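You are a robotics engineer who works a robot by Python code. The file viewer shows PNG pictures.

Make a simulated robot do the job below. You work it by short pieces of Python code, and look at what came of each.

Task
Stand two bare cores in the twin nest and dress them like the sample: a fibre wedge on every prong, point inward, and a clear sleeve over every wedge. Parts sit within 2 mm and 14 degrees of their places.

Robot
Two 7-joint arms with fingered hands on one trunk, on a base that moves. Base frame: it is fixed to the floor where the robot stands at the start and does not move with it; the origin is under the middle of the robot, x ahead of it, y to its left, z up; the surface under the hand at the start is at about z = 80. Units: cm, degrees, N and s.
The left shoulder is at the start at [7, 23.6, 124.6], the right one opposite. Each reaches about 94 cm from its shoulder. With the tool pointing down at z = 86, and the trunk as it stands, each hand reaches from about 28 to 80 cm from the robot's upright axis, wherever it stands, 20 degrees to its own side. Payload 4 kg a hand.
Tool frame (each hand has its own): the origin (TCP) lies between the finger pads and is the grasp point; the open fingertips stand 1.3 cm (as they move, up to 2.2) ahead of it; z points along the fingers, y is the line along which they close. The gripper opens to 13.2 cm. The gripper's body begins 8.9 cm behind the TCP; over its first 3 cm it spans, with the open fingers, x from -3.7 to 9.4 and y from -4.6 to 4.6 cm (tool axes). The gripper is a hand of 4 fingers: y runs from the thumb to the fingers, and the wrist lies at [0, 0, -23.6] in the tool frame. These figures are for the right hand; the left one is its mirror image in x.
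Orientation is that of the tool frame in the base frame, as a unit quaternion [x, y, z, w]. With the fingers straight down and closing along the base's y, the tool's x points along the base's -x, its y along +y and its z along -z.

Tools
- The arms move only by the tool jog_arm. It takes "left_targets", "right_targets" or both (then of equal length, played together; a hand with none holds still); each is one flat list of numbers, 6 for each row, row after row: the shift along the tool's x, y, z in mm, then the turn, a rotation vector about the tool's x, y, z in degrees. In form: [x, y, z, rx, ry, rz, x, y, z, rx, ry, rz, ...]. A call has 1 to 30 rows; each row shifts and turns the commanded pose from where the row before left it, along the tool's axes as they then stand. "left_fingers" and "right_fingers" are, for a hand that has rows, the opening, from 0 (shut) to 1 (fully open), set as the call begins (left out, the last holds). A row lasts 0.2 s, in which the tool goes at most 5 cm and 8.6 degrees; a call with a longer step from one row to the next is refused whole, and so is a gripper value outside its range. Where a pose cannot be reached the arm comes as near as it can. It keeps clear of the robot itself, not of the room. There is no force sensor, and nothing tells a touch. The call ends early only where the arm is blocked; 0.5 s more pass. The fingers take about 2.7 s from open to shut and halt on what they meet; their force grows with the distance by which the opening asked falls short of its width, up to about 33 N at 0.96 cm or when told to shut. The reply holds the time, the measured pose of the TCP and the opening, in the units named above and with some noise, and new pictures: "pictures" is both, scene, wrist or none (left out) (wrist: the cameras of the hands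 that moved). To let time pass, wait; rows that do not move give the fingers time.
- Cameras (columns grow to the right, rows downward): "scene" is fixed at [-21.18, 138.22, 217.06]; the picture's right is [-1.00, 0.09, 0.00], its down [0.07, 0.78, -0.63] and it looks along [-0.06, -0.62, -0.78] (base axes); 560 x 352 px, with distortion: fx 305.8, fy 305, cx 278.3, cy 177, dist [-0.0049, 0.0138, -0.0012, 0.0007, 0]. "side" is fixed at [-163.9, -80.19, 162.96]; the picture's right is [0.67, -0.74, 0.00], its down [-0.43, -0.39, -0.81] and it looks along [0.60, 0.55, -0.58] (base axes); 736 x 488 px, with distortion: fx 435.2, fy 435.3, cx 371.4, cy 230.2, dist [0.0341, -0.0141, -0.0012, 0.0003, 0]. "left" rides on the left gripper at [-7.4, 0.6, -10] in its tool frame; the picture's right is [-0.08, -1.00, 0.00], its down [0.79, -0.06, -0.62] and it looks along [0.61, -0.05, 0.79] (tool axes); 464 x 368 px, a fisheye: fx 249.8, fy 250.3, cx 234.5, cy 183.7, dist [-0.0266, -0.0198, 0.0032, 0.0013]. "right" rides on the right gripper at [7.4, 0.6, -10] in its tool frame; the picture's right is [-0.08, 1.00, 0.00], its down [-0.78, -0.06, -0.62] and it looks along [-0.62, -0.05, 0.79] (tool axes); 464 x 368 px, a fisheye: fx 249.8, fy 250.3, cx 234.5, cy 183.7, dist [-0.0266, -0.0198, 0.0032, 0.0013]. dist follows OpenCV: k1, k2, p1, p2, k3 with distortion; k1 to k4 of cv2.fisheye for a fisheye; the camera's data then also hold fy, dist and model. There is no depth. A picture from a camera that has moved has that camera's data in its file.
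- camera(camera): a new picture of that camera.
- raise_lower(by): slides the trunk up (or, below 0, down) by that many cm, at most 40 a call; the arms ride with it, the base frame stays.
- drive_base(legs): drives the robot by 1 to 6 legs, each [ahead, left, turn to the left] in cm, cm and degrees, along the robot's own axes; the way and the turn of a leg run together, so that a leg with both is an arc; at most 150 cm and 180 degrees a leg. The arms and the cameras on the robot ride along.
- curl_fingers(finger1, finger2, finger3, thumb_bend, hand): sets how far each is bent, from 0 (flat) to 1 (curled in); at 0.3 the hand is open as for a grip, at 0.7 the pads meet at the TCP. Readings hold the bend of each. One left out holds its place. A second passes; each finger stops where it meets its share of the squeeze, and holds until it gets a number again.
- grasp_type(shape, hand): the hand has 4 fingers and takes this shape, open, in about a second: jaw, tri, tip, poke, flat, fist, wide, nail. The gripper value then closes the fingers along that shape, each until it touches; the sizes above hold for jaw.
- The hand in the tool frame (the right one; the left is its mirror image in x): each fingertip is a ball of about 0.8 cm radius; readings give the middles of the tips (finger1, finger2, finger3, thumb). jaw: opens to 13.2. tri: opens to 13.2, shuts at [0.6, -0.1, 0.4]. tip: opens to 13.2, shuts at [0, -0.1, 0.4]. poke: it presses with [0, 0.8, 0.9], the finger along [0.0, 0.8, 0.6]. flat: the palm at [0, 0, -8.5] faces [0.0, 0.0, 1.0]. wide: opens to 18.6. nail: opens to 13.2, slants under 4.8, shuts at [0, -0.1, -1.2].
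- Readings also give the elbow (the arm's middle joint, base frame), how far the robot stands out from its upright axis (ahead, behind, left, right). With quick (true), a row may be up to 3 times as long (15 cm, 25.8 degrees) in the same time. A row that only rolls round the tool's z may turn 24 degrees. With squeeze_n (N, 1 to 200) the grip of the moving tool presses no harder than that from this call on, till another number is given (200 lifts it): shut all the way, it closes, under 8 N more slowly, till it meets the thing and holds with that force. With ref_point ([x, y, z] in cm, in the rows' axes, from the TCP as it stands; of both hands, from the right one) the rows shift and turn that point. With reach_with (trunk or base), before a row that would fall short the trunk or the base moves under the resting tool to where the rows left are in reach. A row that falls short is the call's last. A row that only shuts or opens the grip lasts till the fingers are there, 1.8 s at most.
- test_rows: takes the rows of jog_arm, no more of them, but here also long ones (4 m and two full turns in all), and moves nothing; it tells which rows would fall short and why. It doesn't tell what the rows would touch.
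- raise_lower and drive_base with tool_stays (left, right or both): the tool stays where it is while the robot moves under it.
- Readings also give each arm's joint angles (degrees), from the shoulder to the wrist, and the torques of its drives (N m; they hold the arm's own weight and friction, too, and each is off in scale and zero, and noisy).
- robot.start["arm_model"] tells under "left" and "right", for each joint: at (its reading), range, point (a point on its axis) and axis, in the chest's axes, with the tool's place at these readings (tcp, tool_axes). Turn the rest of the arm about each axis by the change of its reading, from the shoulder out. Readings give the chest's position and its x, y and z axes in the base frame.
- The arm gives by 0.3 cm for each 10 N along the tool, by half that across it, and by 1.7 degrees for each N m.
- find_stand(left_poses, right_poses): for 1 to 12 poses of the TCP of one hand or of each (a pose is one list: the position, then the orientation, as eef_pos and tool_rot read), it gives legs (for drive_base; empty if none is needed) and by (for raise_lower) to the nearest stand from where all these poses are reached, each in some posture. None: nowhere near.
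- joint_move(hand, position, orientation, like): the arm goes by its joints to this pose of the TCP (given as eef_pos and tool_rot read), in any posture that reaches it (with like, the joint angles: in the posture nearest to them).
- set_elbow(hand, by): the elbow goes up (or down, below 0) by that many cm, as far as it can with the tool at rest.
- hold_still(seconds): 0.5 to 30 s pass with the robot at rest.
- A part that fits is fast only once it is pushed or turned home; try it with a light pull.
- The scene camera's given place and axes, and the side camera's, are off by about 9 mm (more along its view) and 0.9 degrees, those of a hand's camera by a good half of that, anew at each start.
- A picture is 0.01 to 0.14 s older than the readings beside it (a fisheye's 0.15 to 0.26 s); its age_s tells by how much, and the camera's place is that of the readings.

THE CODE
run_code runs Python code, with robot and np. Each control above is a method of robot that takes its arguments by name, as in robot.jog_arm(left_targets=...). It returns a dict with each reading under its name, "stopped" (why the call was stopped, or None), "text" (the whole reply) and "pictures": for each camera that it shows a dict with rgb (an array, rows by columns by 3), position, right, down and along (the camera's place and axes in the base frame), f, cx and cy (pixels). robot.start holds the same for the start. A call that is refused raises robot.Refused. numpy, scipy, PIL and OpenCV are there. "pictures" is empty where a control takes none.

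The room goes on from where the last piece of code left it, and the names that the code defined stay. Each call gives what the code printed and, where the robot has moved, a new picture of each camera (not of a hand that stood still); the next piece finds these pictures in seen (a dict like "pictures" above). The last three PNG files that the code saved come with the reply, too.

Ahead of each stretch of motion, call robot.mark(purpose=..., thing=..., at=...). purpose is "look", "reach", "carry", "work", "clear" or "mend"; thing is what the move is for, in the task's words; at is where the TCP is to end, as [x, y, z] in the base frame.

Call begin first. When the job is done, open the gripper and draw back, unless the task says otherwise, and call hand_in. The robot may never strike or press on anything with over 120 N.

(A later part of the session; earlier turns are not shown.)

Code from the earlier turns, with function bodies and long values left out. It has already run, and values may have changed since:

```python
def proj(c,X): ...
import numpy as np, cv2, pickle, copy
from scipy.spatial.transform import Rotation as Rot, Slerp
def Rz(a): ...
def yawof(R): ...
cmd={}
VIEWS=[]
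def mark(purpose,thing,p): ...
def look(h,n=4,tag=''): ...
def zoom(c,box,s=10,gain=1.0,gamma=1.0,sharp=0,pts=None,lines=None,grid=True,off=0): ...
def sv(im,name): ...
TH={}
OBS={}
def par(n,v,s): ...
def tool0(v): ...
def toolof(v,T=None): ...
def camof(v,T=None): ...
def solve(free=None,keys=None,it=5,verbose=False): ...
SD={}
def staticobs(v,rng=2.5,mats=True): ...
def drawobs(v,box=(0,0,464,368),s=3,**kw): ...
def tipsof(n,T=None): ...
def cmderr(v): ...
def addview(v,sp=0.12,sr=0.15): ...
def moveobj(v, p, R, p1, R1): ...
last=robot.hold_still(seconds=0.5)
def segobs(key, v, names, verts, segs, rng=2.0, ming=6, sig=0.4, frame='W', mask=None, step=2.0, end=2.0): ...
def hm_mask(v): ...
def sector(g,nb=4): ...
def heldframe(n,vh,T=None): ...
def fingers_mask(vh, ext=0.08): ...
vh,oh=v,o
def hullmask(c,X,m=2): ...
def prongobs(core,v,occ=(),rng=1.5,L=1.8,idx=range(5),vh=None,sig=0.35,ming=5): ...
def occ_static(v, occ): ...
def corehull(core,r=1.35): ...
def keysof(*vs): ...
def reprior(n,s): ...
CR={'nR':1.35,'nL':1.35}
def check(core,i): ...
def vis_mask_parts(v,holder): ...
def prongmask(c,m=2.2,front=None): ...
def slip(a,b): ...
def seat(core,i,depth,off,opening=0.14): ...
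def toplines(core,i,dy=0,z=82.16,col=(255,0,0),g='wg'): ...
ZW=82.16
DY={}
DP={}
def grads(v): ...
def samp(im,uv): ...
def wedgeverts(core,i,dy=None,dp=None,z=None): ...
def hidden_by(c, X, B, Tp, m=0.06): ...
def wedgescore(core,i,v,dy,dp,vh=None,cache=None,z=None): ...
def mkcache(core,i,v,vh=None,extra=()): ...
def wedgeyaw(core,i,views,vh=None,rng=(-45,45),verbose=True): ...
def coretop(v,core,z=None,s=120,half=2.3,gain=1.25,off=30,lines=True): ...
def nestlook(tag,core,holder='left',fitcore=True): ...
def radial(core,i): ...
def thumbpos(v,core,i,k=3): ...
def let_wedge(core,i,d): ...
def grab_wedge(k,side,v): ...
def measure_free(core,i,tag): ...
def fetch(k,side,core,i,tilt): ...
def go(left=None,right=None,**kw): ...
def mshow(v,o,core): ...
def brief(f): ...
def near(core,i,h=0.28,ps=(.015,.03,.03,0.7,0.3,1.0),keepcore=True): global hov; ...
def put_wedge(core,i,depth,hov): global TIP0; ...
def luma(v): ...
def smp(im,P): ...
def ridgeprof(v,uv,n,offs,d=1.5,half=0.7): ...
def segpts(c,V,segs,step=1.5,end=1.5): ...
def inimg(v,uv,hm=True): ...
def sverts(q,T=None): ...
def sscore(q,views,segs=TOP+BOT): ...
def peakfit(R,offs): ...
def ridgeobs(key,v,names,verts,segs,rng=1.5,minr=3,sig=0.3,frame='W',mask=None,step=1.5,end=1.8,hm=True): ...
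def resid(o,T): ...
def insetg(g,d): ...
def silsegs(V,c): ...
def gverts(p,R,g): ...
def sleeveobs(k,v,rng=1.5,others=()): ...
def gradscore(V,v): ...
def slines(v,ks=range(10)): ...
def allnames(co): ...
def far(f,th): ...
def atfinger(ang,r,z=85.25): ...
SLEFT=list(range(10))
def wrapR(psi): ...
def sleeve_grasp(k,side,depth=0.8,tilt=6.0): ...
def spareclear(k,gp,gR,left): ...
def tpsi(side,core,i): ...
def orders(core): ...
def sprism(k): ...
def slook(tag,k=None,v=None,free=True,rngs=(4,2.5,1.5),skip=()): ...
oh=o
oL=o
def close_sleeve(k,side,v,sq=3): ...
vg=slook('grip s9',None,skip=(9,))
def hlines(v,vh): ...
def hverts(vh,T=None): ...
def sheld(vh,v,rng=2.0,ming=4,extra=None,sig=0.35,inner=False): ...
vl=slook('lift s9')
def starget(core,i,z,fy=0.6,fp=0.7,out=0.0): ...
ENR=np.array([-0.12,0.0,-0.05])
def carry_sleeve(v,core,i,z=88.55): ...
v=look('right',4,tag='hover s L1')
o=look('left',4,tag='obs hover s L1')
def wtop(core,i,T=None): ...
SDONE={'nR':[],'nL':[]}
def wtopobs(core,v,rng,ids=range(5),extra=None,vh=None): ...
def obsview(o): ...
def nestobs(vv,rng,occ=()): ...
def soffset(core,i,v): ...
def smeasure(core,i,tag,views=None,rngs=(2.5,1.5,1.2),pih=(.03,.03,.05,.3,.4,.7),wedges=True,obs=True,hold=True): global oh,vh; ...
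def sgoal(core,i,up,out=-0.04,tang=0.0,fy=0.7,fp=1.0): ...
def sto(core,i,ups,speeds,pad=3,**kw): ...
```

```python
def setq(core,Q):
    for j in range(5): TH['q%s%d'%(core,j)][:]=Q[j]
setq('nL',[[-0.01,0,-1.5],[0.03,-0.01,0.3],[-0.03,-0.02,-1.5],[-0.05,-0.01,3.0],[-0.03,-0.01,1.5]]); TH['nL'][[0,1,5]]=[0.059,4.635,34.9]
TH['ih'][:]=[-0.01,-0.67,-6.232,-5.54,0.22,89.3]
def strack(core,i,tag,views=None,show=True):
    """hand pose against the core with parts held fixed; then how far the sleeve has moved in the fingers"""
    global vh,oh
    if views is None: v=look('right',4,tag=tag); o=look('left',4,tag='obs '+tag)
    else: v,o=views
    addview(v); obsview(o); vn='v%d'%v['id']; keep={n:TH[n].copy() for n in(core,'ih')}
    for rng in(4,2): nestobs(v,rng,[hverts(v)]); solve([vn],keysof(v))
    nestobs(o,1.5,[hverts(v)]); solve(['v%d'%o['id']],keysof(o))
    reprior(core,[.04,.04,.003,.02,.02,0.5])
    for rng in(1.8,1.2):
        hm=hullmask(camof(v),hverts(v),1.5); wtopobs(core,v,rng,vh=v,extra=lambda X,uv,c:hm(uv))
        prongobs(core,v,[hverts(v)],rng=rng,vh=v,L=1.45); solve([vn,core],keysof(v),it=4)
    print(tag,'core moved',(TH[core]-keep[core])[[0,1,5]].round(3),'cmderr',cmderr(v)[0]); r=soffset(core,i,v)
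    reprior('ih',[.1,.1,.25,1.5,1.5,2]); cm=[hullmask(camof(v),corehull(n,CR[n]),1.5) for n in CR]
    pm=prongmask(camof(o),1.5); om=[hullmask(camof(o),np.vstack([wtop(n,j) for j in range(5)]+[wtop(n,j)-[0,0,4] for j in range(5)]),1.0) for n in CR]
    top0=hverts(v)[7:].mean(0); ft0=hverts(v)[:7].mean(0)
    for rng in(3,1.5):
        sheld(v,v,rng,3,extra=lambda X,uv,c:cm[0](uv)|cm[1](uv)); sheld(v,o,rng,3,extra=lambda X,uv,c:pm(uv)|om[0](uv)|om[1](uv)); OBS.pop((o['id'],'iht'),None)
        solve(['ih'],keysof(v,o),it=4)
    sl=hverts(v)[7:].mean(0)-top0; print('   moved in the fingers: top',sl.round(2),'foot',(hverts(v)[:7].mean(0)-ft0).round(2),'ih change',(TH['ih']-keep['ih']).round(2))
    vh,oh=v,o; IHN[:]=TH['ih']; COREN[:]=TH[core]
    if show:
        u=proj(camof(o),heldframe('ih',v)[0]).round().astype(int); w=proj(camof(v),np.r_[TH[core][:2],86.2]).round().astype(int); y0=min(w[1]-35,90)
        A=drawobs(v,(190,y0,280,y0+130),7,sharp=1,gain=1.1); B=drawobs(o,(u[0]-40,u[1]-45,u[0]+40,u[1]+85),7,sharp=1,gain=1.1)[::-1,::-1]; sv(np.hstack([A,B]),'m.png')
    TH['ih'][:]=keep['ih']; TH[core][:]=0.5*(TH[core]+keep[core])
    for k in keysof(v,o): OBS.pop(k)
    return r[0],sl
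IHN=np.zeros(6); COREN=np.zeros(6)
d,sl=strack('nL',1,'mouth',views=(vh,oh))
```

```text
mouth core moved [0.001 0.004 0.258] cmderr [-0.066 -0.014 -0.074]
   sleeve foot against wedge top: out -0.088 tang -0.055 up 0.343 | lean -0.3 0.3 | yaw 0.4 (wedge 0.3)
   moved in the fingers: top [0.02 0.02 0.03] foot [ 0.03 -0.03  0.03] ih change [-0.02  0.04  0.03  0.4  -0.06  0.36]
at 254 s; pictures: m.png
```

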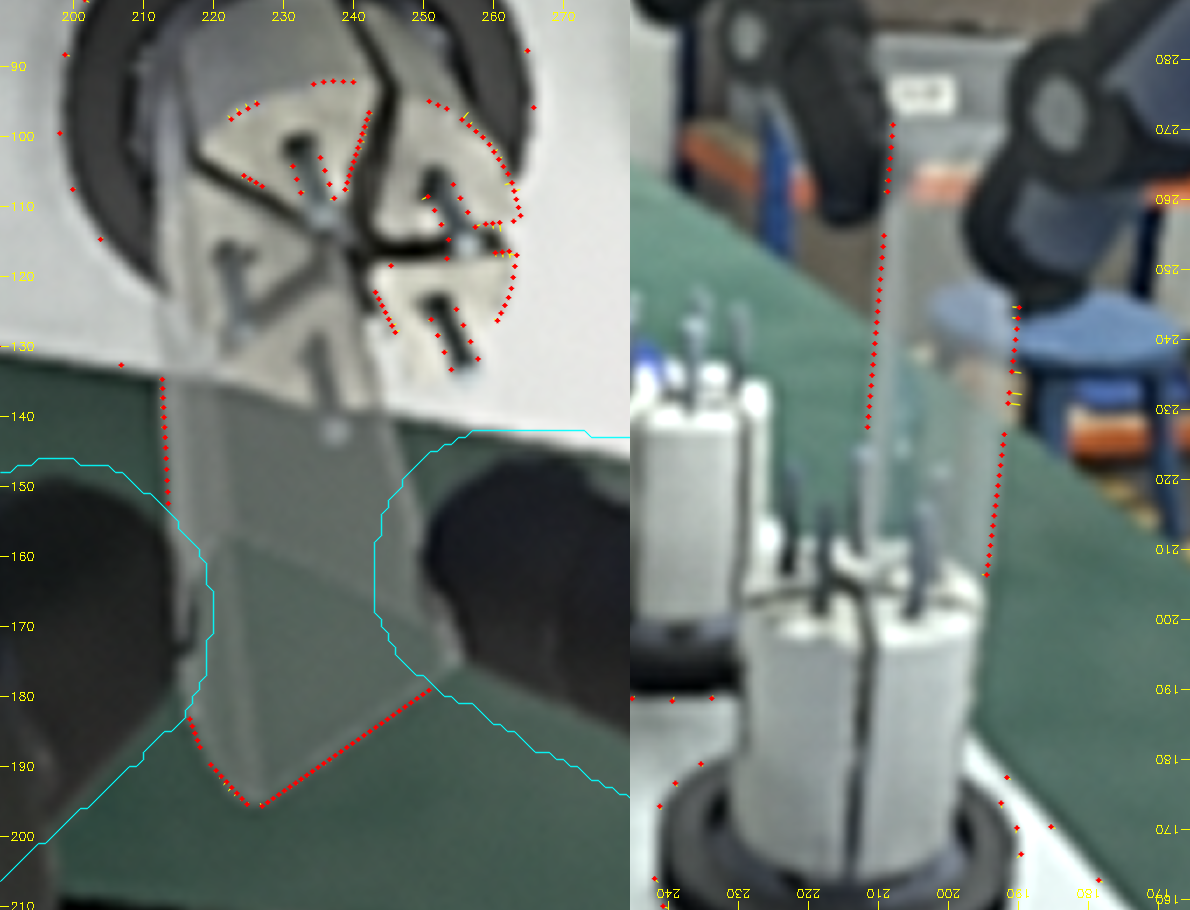

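```python
sto('nL',1,[0.2,-0.4],[0.15,0.2])
d,sl=strack('nL',1,'in')
```

```text
step [-0.025  0.004 -0.744]
right t 255.6 at [-0.2   5.7  92.14] yaw -162.2 err [-0.07  0.05  0.02] [ 0.11  0.14 -0.2 ] grip 1.67 q [110.6, -6.9, -115.8, 93.2, -66.2, 18.1, -99.4]
in core moved [0.001 0.012 0.064] cmderr [-0.206  0.08  -0.04 ]
   sleeve foot against wedge top: out 0.097 tang 0.126 up -0.365 | lean 0.2 -0.2 | yaw -0.0 (wedge 0.3)
   moved in the fingers: top [0.04 0.02 0.17] foot [ 0.17 -0.06  0.17] ih change [-0.14  0.12  0.16  0.95  0.89 -0.02]
at 256 s; pictures: scene, right, side, m.png
```

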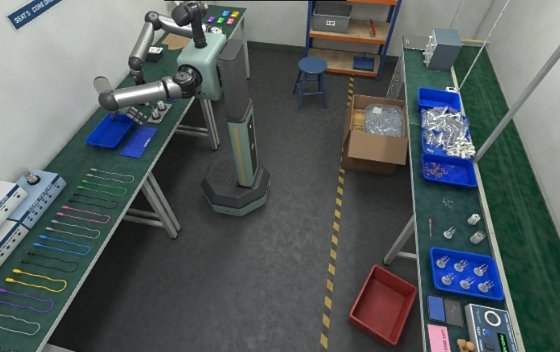

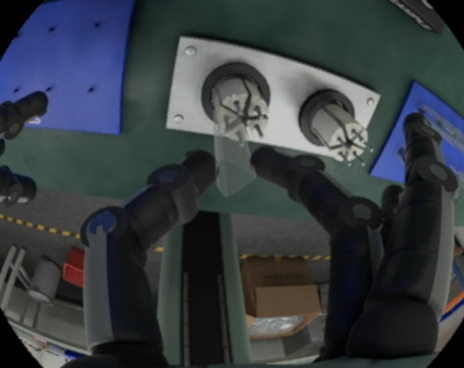

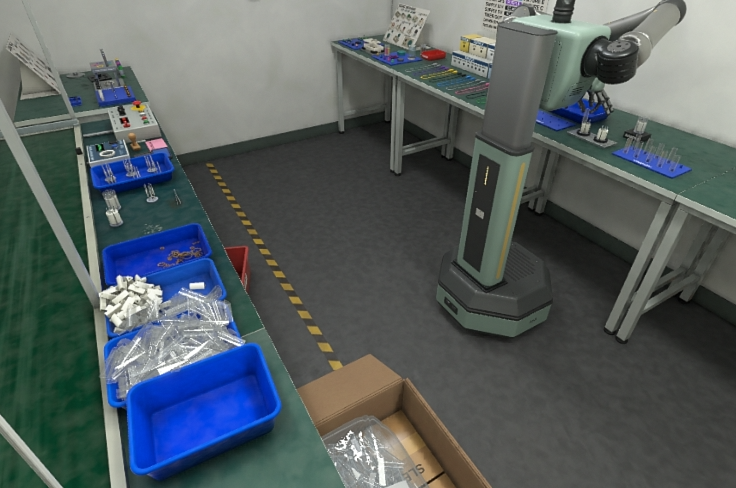

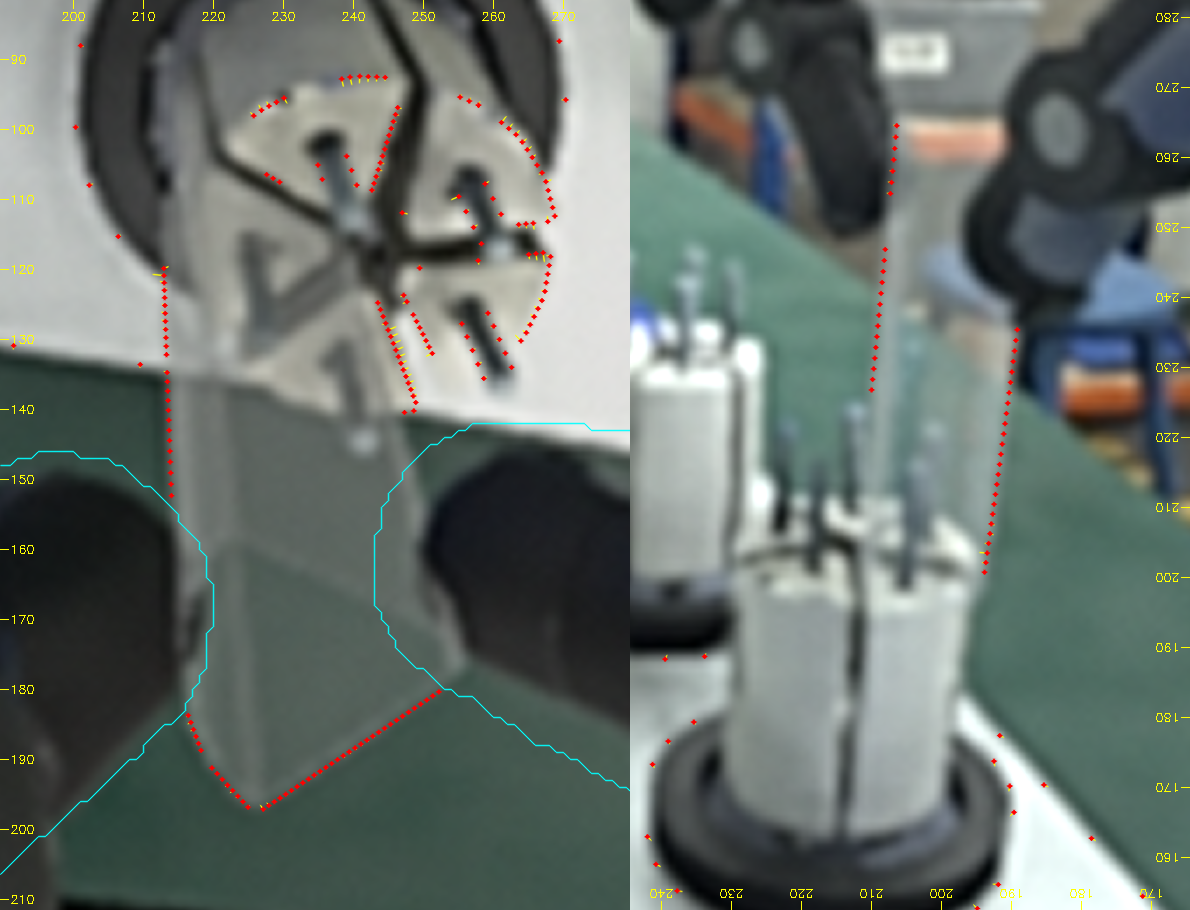

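```python
vm,om_=VIEWS[vh['id']-2],VIEWS[oh['id']-2]; print(vm['tag'],om_['tag'],last['right_fingertips'],last['right_joint torques'])
ih0=TH['ih'].copy(); TH['ih'][:]=IHN
u_=proj(camof(oh),np.r_[TH['nL'][:2],86.2]).round().astype(int); bx=(u_[0]-28,u_[1]-22,u_[0]+22,u_[1]+22)
A=[zoom(x,bx,10,sharp=1,gain=1.0,grid=False,lines=l)[::-1,::-1] for x,l in((om_,None),(oh,None),(oh,hlines(oh,vh)))]
B=[]
for x,l in((vm,None),(vh,None),(vh,hlines(vh,vh))):
    w=proj(camof(x),wtop('nL',1).mean(0)).round().astype(int); B.append(zoom(x,(w[0]-22,w[1]-22,w[0]+28,w[1]+22),10,sharp=1,gain=1.2,grid=False,lines=l))
TH['ih'][:]=ih0
sv(np.vstack([np.hstack(A),np.hstack(B)]),'a.png')
```

```text
mouth obs mouth [[2.35, 9.14, -0.28], [0.04, 1.39, 0.51], [-2.29, 9.21, -0.28], [0.02, -1.79, 0.31]] [25.43, 2.99, 6.48, -2.62, -0.29, 0.01, 0.08]
at 256 s; pictures: a.png
```

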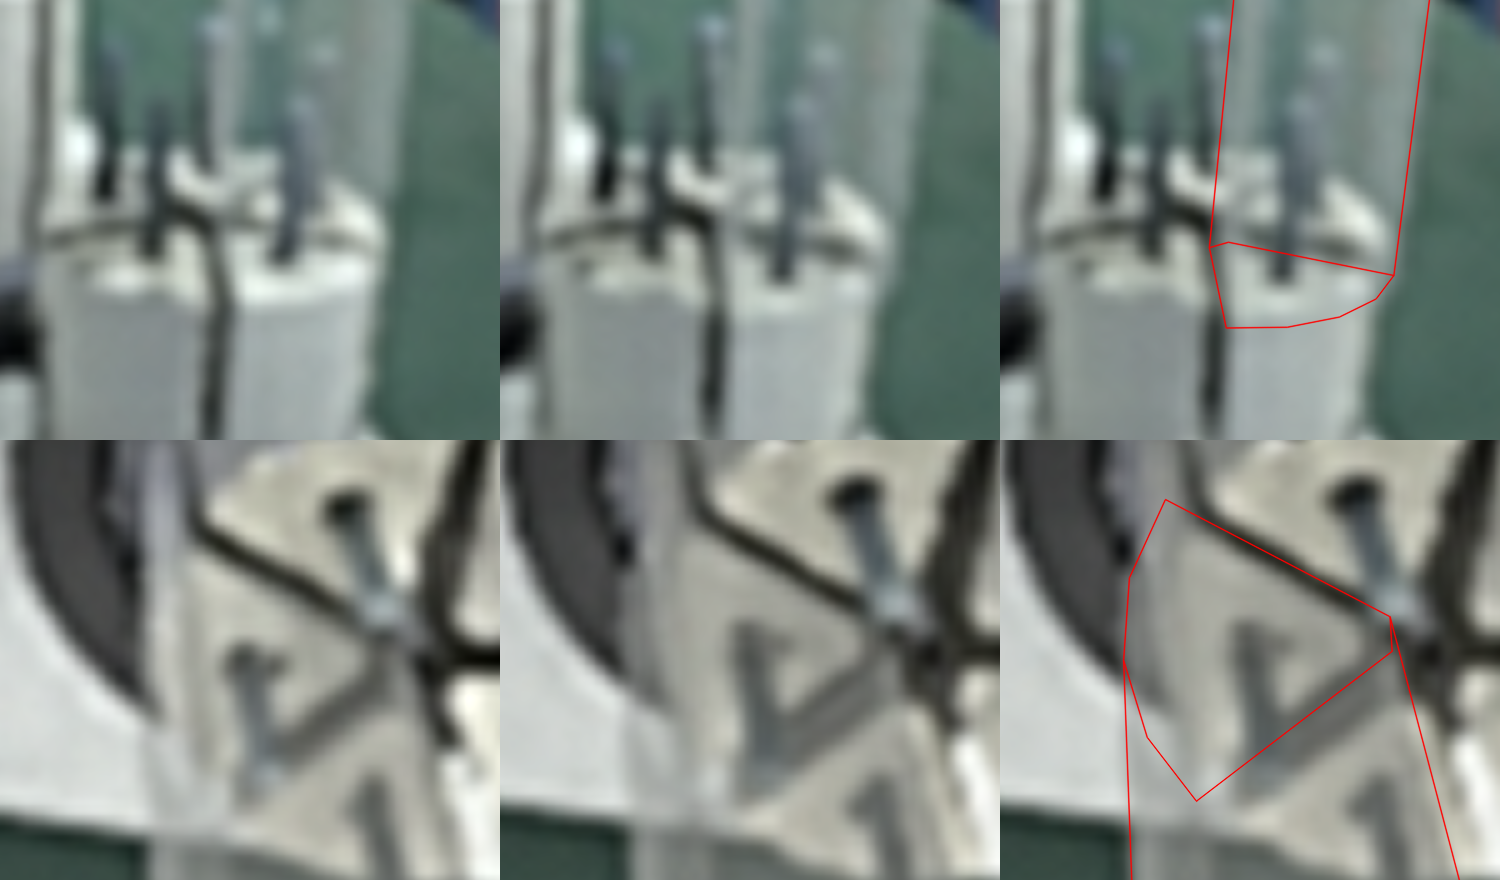

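```python
TH['ih'][:]=0.5*(IHN+TH['ih']); TH['ih'][2]=IHN[2]
p0,R0=cmd['right']; u,t=radial('nL',1); mark('mend','clear sleeve',p0+[0,0,0.35])
go(right=[(p0+[0,0,0.24],R0,0.15),(p0+[0,0,0.36]-0.08*u-0.04*t,R0,0.1)],ease=False,pad=3)
d,sl=strack('nL',1,'unloaded'); print(IHN)
TH['ih'][:]=IHN; soffset('nL',1,vh)
```

```text
right t 257.1 at [-0.01  5.68 92.38] yaw -162.2 err [ 0.07  0.09 -0.1 ] [ 0.11  0.14 -0.2 ] grip 1.66 q [110.9, -6.8, -115.6, 93.1, -66.3, 18.6, -99.8]
unloaded core moved [-0.008  0.022 -0.88 ] cmderr [-0.061  0.095 -0.094]
   sleeve foot against wedge top: out -0.079 tang -0.101 up 0.108 | lean -0.2 0.4 | yaw 0.9 (wedge 0.3)
   moved in the fingers: top [ 0.05 -0.01 -0.06] foot [-0.03  0.03 -0.06] ih change [ 0.02 -0.04 -0.06 -0.56 -0.54 -0.34]
[-0.061 -0.653 -6.128 -5.625  0.127 88.951]
   sleeve foot against wedge top: out -0.031 tang -0.087 up 0.045 | lean 0.4 -0.2 | yaw 0.1 (wedge 0.3)
at 257 s; pictures: scene, right, side, m.png
```

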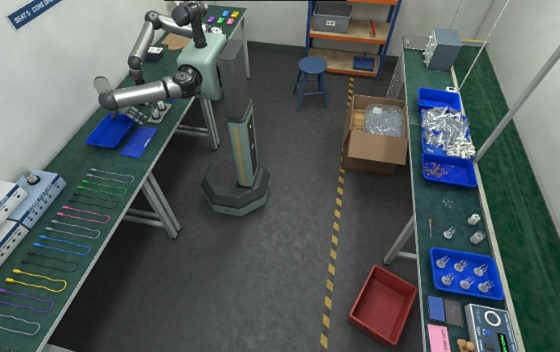

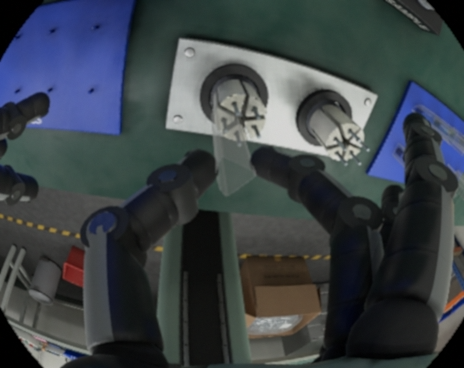

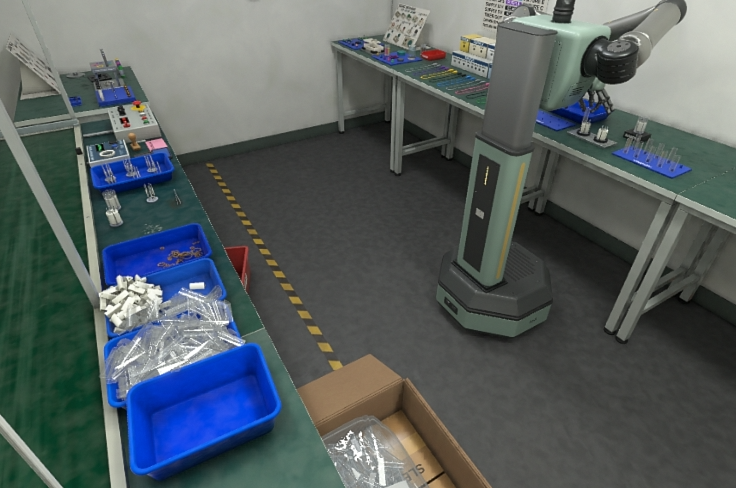

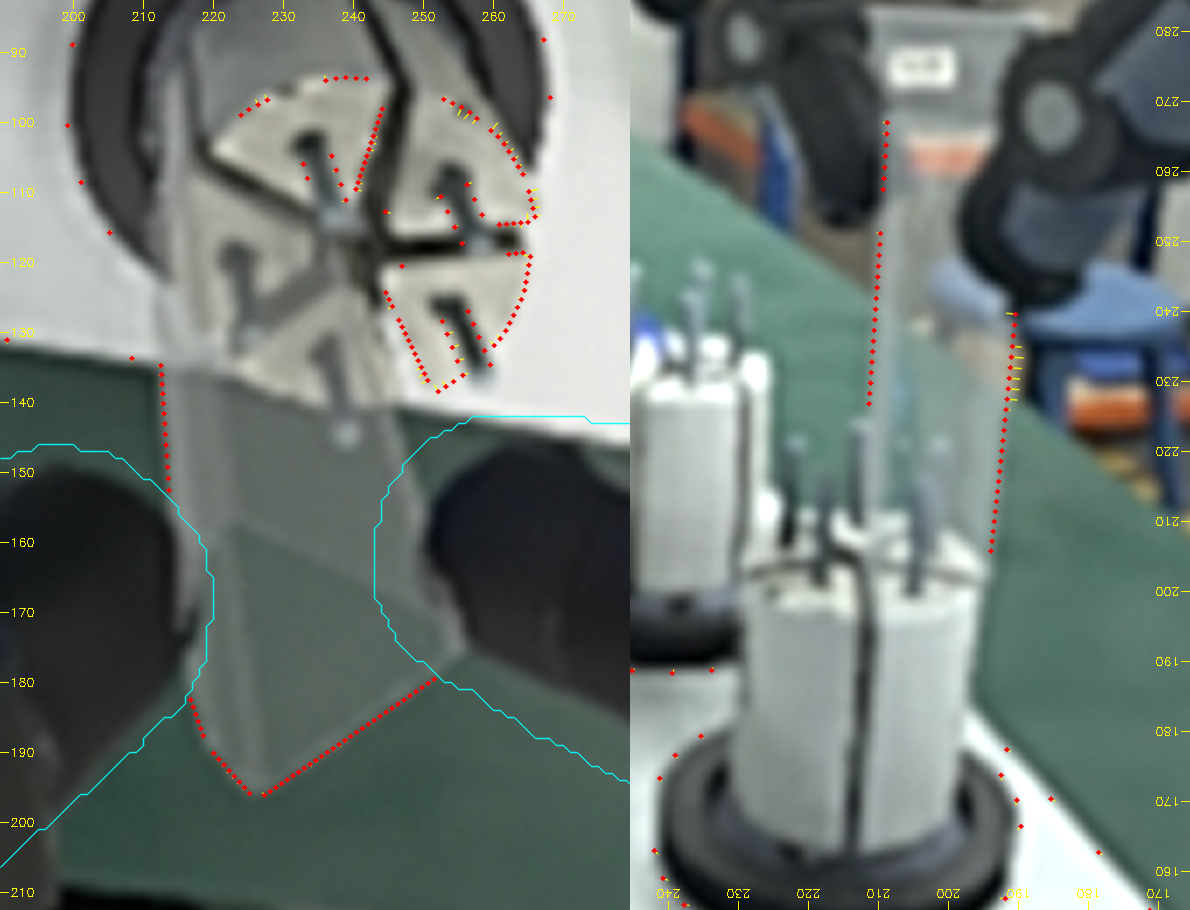

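```python
TH['ih'][:]=[-0.022,-0.665,-6.197,-5.5,0.22,89.3]; TH['nL'][5]=34.8
d,rot=soffset('nL',1,vh)
def mouthshow(v,core,i,s=12):
    c=camof(v); w=proj(c,wtop(core,i).mean(0)).round().astype(int); bx=(w[0]-24,w[1]-24,w[0]+30,w[1]+24); V=hverts(v)
    L=[proj(c,np.vstack([V[:7],V[:1]]))]; L2=[proj(c,np.vstack([wtop(core,j),wtop(core,j)[:1]])) for j in range(5)]
    return np.hstack([zoom(v,bx,s,sharp=1,gain=1.2,grid=False,lines=l) for l in(L,L2)])
sv(mouthshow(vh,'nL',1),'a.png')
```

```text
sleeve foot against wedge top: out -0.026 tang -0.051 up -0.024 | lean 0.3 -0.0 | yaw 0.3 (wedge 0.3)
at 257 s; pictures: a.png
```

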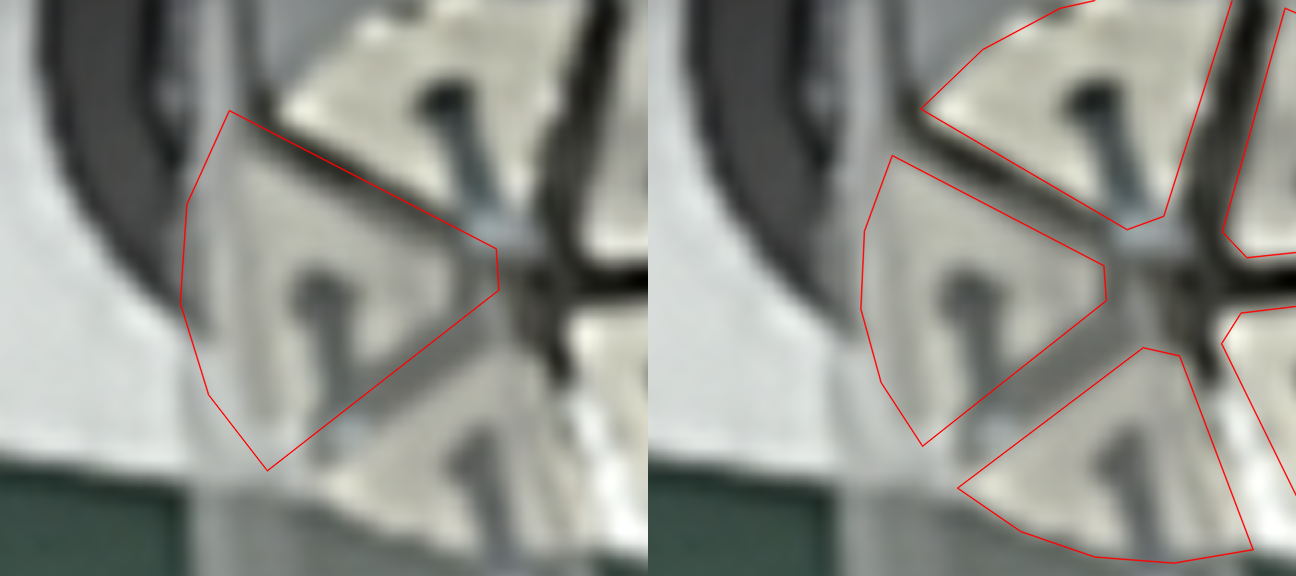

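```python
p0,R0=cmd['right']; u,t=radial('nL',1); mark('carry','clear sleeve',p0-[0,0,2.2])
go(right=[(p0+[0,0,0.04]-0.015*u+0.06*t,R0,0.06)],ease=False,pad=3)
d,sl=strack('nL',1,'centred',show=False); sv(mouthshow(vh,'nL',1),'a.png')
```

```text
right t 258.2 at [-0.01  5.67 92.46] yaw -162.2 err [ 0.12  0.12 -0.06] [ 0.11  0.14 -0.2 ] grip 1.66 q [110.9, -6.7, -115.6, 93.2, -66.4, 18.5, -99.7]
centred core moved [-0.015  0.009 -0.033] cmderr [-0.073  0.08  -0.105]
   sleeve foot against wedge top: out -0.064 tang 0.002 up 0.004 | lean 0.2 -0.1 | yaw 0.3 (wedge 0.3)
   moved in the fingers: top [0.07 0.   0.08] foot [ 0.04 -0.    0.08] ih change [-0.03  0.02  0.08 -0.07 -0.27 -0.26]
at 258 s; pictures: scene, side, a.png
```

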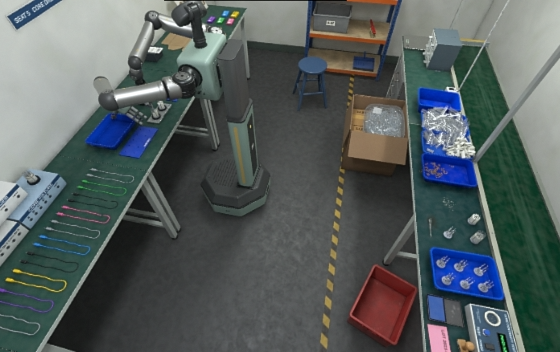

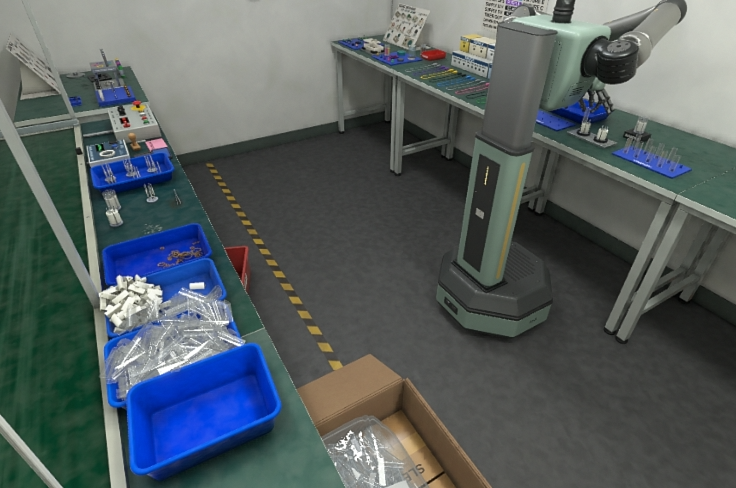

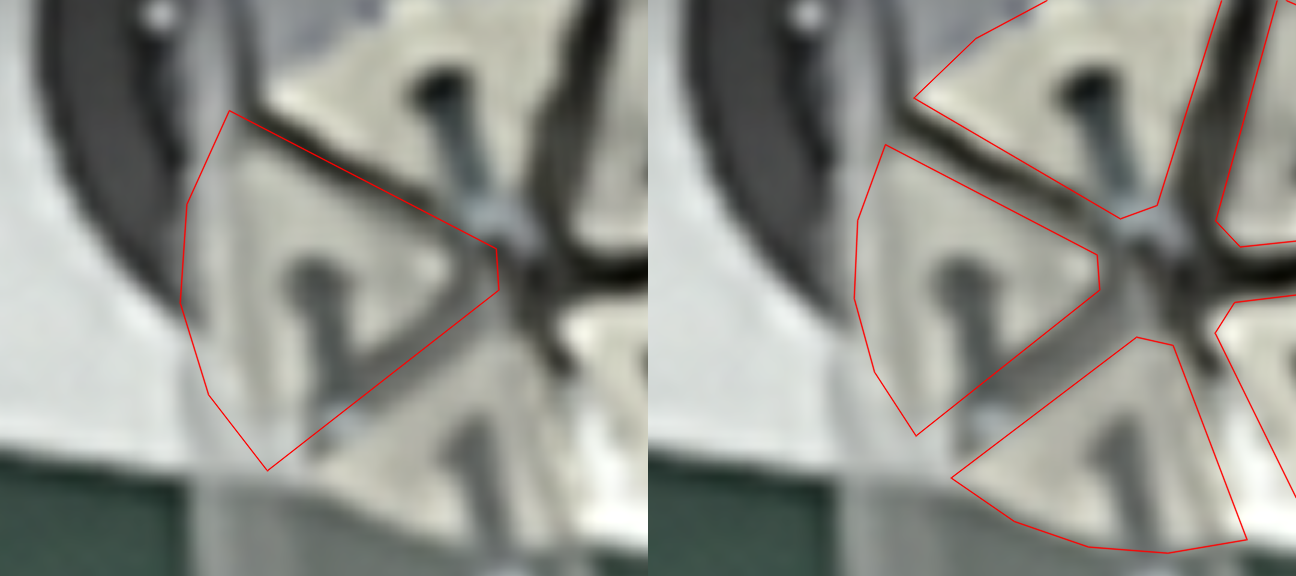

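```python
def rimrise(v):
    k=TH['ih'].copy(); reprior('ih',[.002,.05,.4,.3,.02,1.0]); cm=[hullmask(camof(v),corehull(n,CR[n]),1.5) for n in CR]
    for rng in(3.5,1.5):
        sheld(v,v,rng,3,extra=lambda X,uv,c:cm[0](uv)|cm[1](uv)); solve(['ih'],keysof(v),it=4)
    r=TH['ih']-k; TH['ih'][:]=k
    for kk in keysof(v): OBS.pop(kk)
    return r.round(2)
print(rimrise(vh))
p0,R0=cmd['right']
go(right=[(p0+[0,0,-0.35],R0,0.12)],ease=False,pad=3)
d,sl=strack('nL',1,'in b',show=False); print(rimrise(vh)); sv(mouthshow(vh,'nL',1),'a.png')
```

```text
[ 0.    0.01  0.01 -0.11 -0.   -0.18]
right t 259.5 at [-0.09  5.51 92.12] yaw -162.2 err [ 0.03 -0.04 -0.05] [ 0.11  0.14 -0.2 ] grip 1.66 q [110.6, -6.7, -115.9, 93.2, -66.1, 18.1, -99.7]
in b core moved [ 0.026  0.013 -0.614] cmderr [-0.058 -0.003 -0.132]
   sleeve foot against wedge top: out -0.143 tang 0.049 up -0.372 | lean 0.1 -0.1 | yaw 0.9 (wedge 0.3)
   moved in the fingers: top [ 0.05 -0.    0.07] foot [0.06 0.   0.07] ih change [-0.06  0.02  0.07 -0.01  0.09 -0.22]
[ 0.    0.01  0.01 -0.07  0.   -0.23]
at 260 s; pictures: scene, right, side, a.png
```

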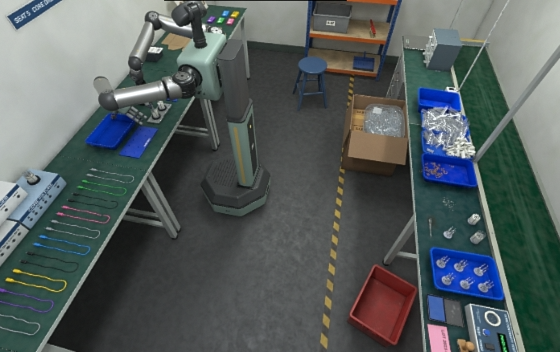

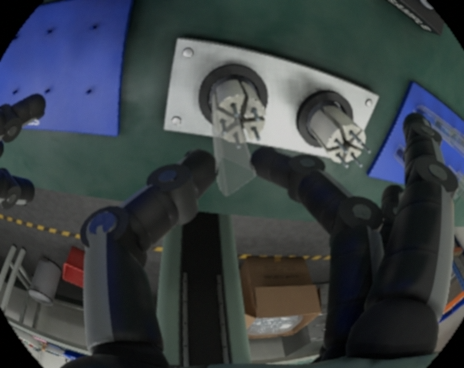

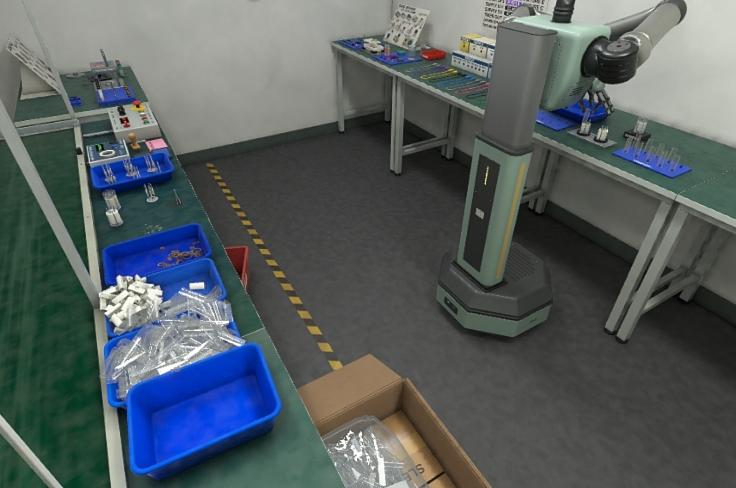

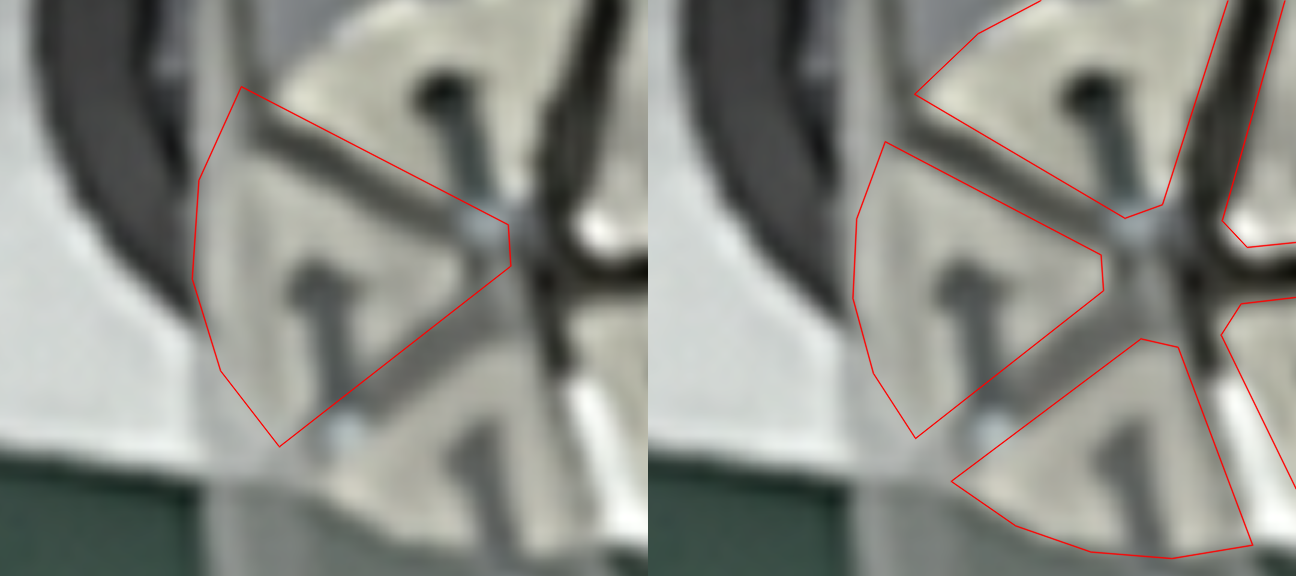

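```python
sto('nL',1,[-0.9,-2.2,-2.6],[0.4,0.7,0.35],out=-0.06)
d,sl=strack('nL',1,'deep'); print(rimrise(vh))
```

```text
step [-0.01   0.09  -2.227]
right t 261.2 at [-0.2   5.56 89.9 ] yaw -162.2 err [-0.07 -0.08 -0.04] [0.16 0.28 0.16] grip 1.66 q [108.3, -7.5, -117.3, 92.5, -65.0, 16.2, -99.5]
deep core moved [-0.013  0.041  0.209] cmderr [-0.19   0.023 -0.023]
   sleeve foot against wedge top: out -0.028 tang 0.143 up -2.491 | lean 0.2 -0.1 | yaw 0.3 (wedge 0.3)
   moved in the fingers: top [ 0.01 -0.    0.04] foot [ 0.15 -0.05  0.04] ih change [-0.13  0.09  0.03  0.73  1.01  0.72]
[0.   0.02 0.02 0.07 0.   0.04]
at 262 s; pictures: scene, right, side, m.png
```

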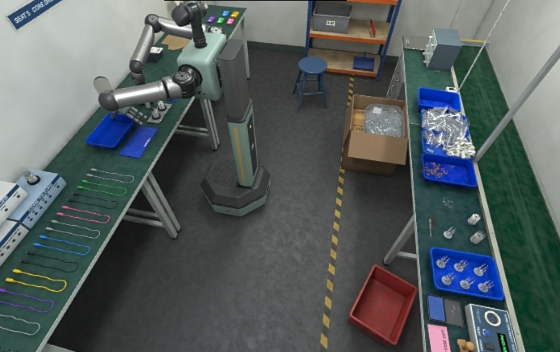

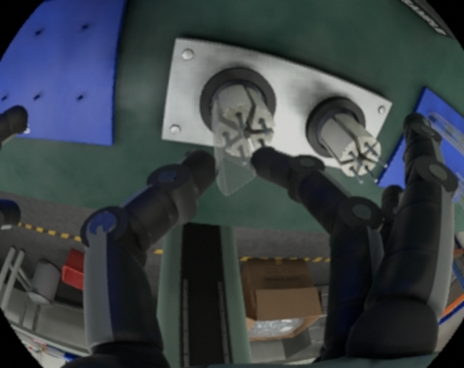

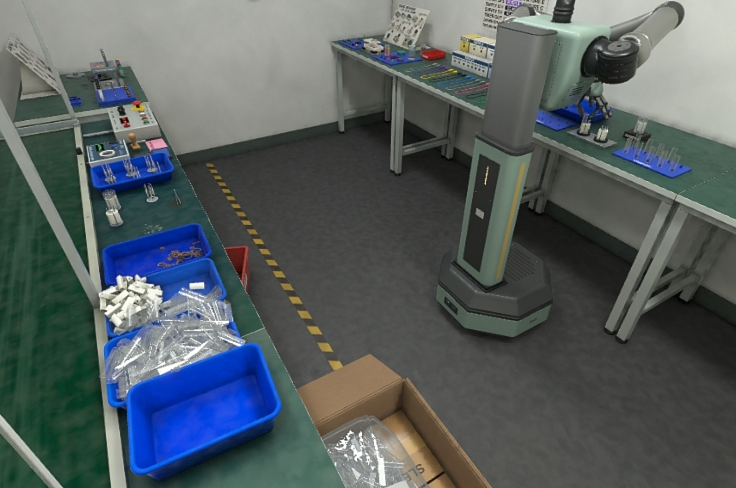

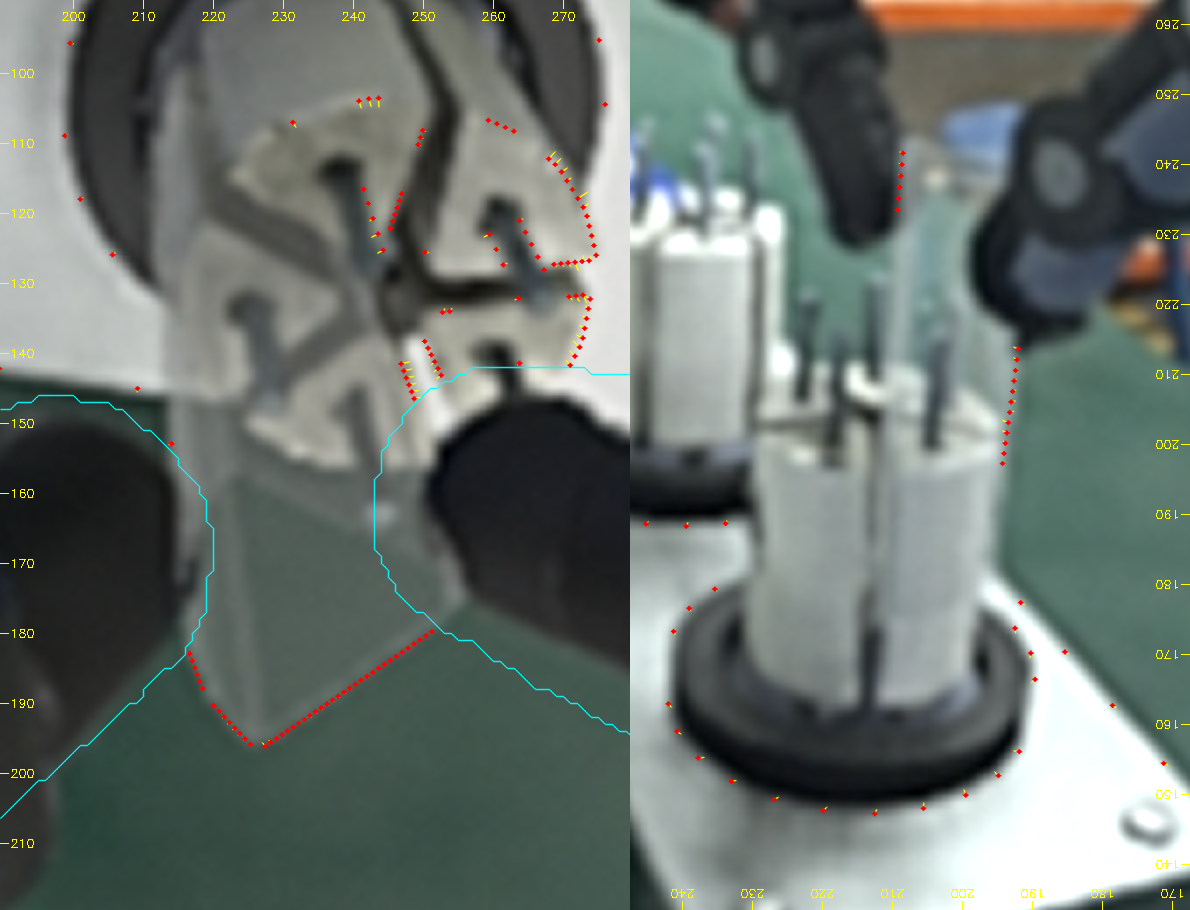

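```python
def let_sleeve(core,i,d,out=-0.06):
    p0,R0=cmd['right']; u,t=radial(core,i); lat=-0.7*((d@u-out)*u+(d@t)*t)
    if np.abs(lat).max()>0.04: go(right=[(p0+np.clip(lat,-.12,.12),R0,0.1)],ease=False)
    b=cmd['right'][0]; mark('clear','clear sleeve',b+[0,0,2.2])
    go(right=[cmd['right']],rf=0.19)
    go(right=[(b+[0,0,0.6],R0,0.6),(b+[0,0,2.2],R0,1.2)],ease=False,pad=2)
    if i not in SDONE[core]: SDONE[core].append(i)
    CR[core]=2.05
    v=look('right',4,tag='up s %s%d'%(core,i)); o=look('left',4,tag='obs up s'); addview(v); obsview(o)
    for rng in(4,2): nestobs(v,rng); solve(['v%d'%v['id']],keysof(v))
    nestobs(o,1.5); solve(['v%d'%o['id']],keysof(o))
    for k in keysof(v,o): OBS.pop(k)
    return v,o
def seatverts(core,i,z=81.55,q=(0,0,0)):
    u,t=radial(core,i); return gverts(np.r_[TH[core][:2]+1.153*u[:2]+np.array(q[:2]),z],Rz(TH[core][5]+72*i+180+q[2]),TH['sg'])
def seatshow(v,o,core,ids):
    ims=[]
    for x,s,h in((v,7,(42,42,42,42)),(o,6,(35,55,35,43))):
        c=camof(x); w=proj(c,np.r_[TH[core][:2],86.0]).round().astype(int); bx=(w[0]-h[0],w[1]-h[1],w[0]+h[2],w[1]+h[3]); L=[]
        for j in ids: V=seatverts(core,j); L.append(proj(c,np.vstack([V[7:],V[7:8]])))
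        for l in(L,None):
            Z=zoom(x,bx,s,sharp=1,gain=1.15,grid=False,lines=l); ims.append(Z if x is v else Z[::-1,::-1])
    sv(np.hstack([ims[0],ims[2],ims[3]]),'c.png'); sv(ims[1],'d.png')
v,o=let_sleeve('nL',1,d); seatshow(v,o,'nL',[1])
```

```text
right t 262.0 at [ 0.13  5.57 89.94] yaw -162.4 err [ 0.17 -0.07 -0.  ] [0.16 0.27 0.05] grip 1.66 q [108.3, -7.5, -117.4, 92.2, -65.0, 16.3, -99.7]
right t 263.3 at [ 0.12  5.57 89.95] yaw -162.2 err [ 0.16 -0.08  0.01] [0.19 0.17 0.17] grip 2.4 q [108.3, -7.5, -117.4, 92.2, -65.0, 16.3, -99.7]
right t 264.4 at [ 0.11  5.79 92.11] yaw -162.2 err [ 0.15  0.14 -0.03] [0.19 0.17 0.17] grip 2.44 q [110.5, -7.0, -115.7, 92.8, -66.3, 18.3, -99.8]
at 264 s; pictures: scene, right, side, c.png, d.png
```

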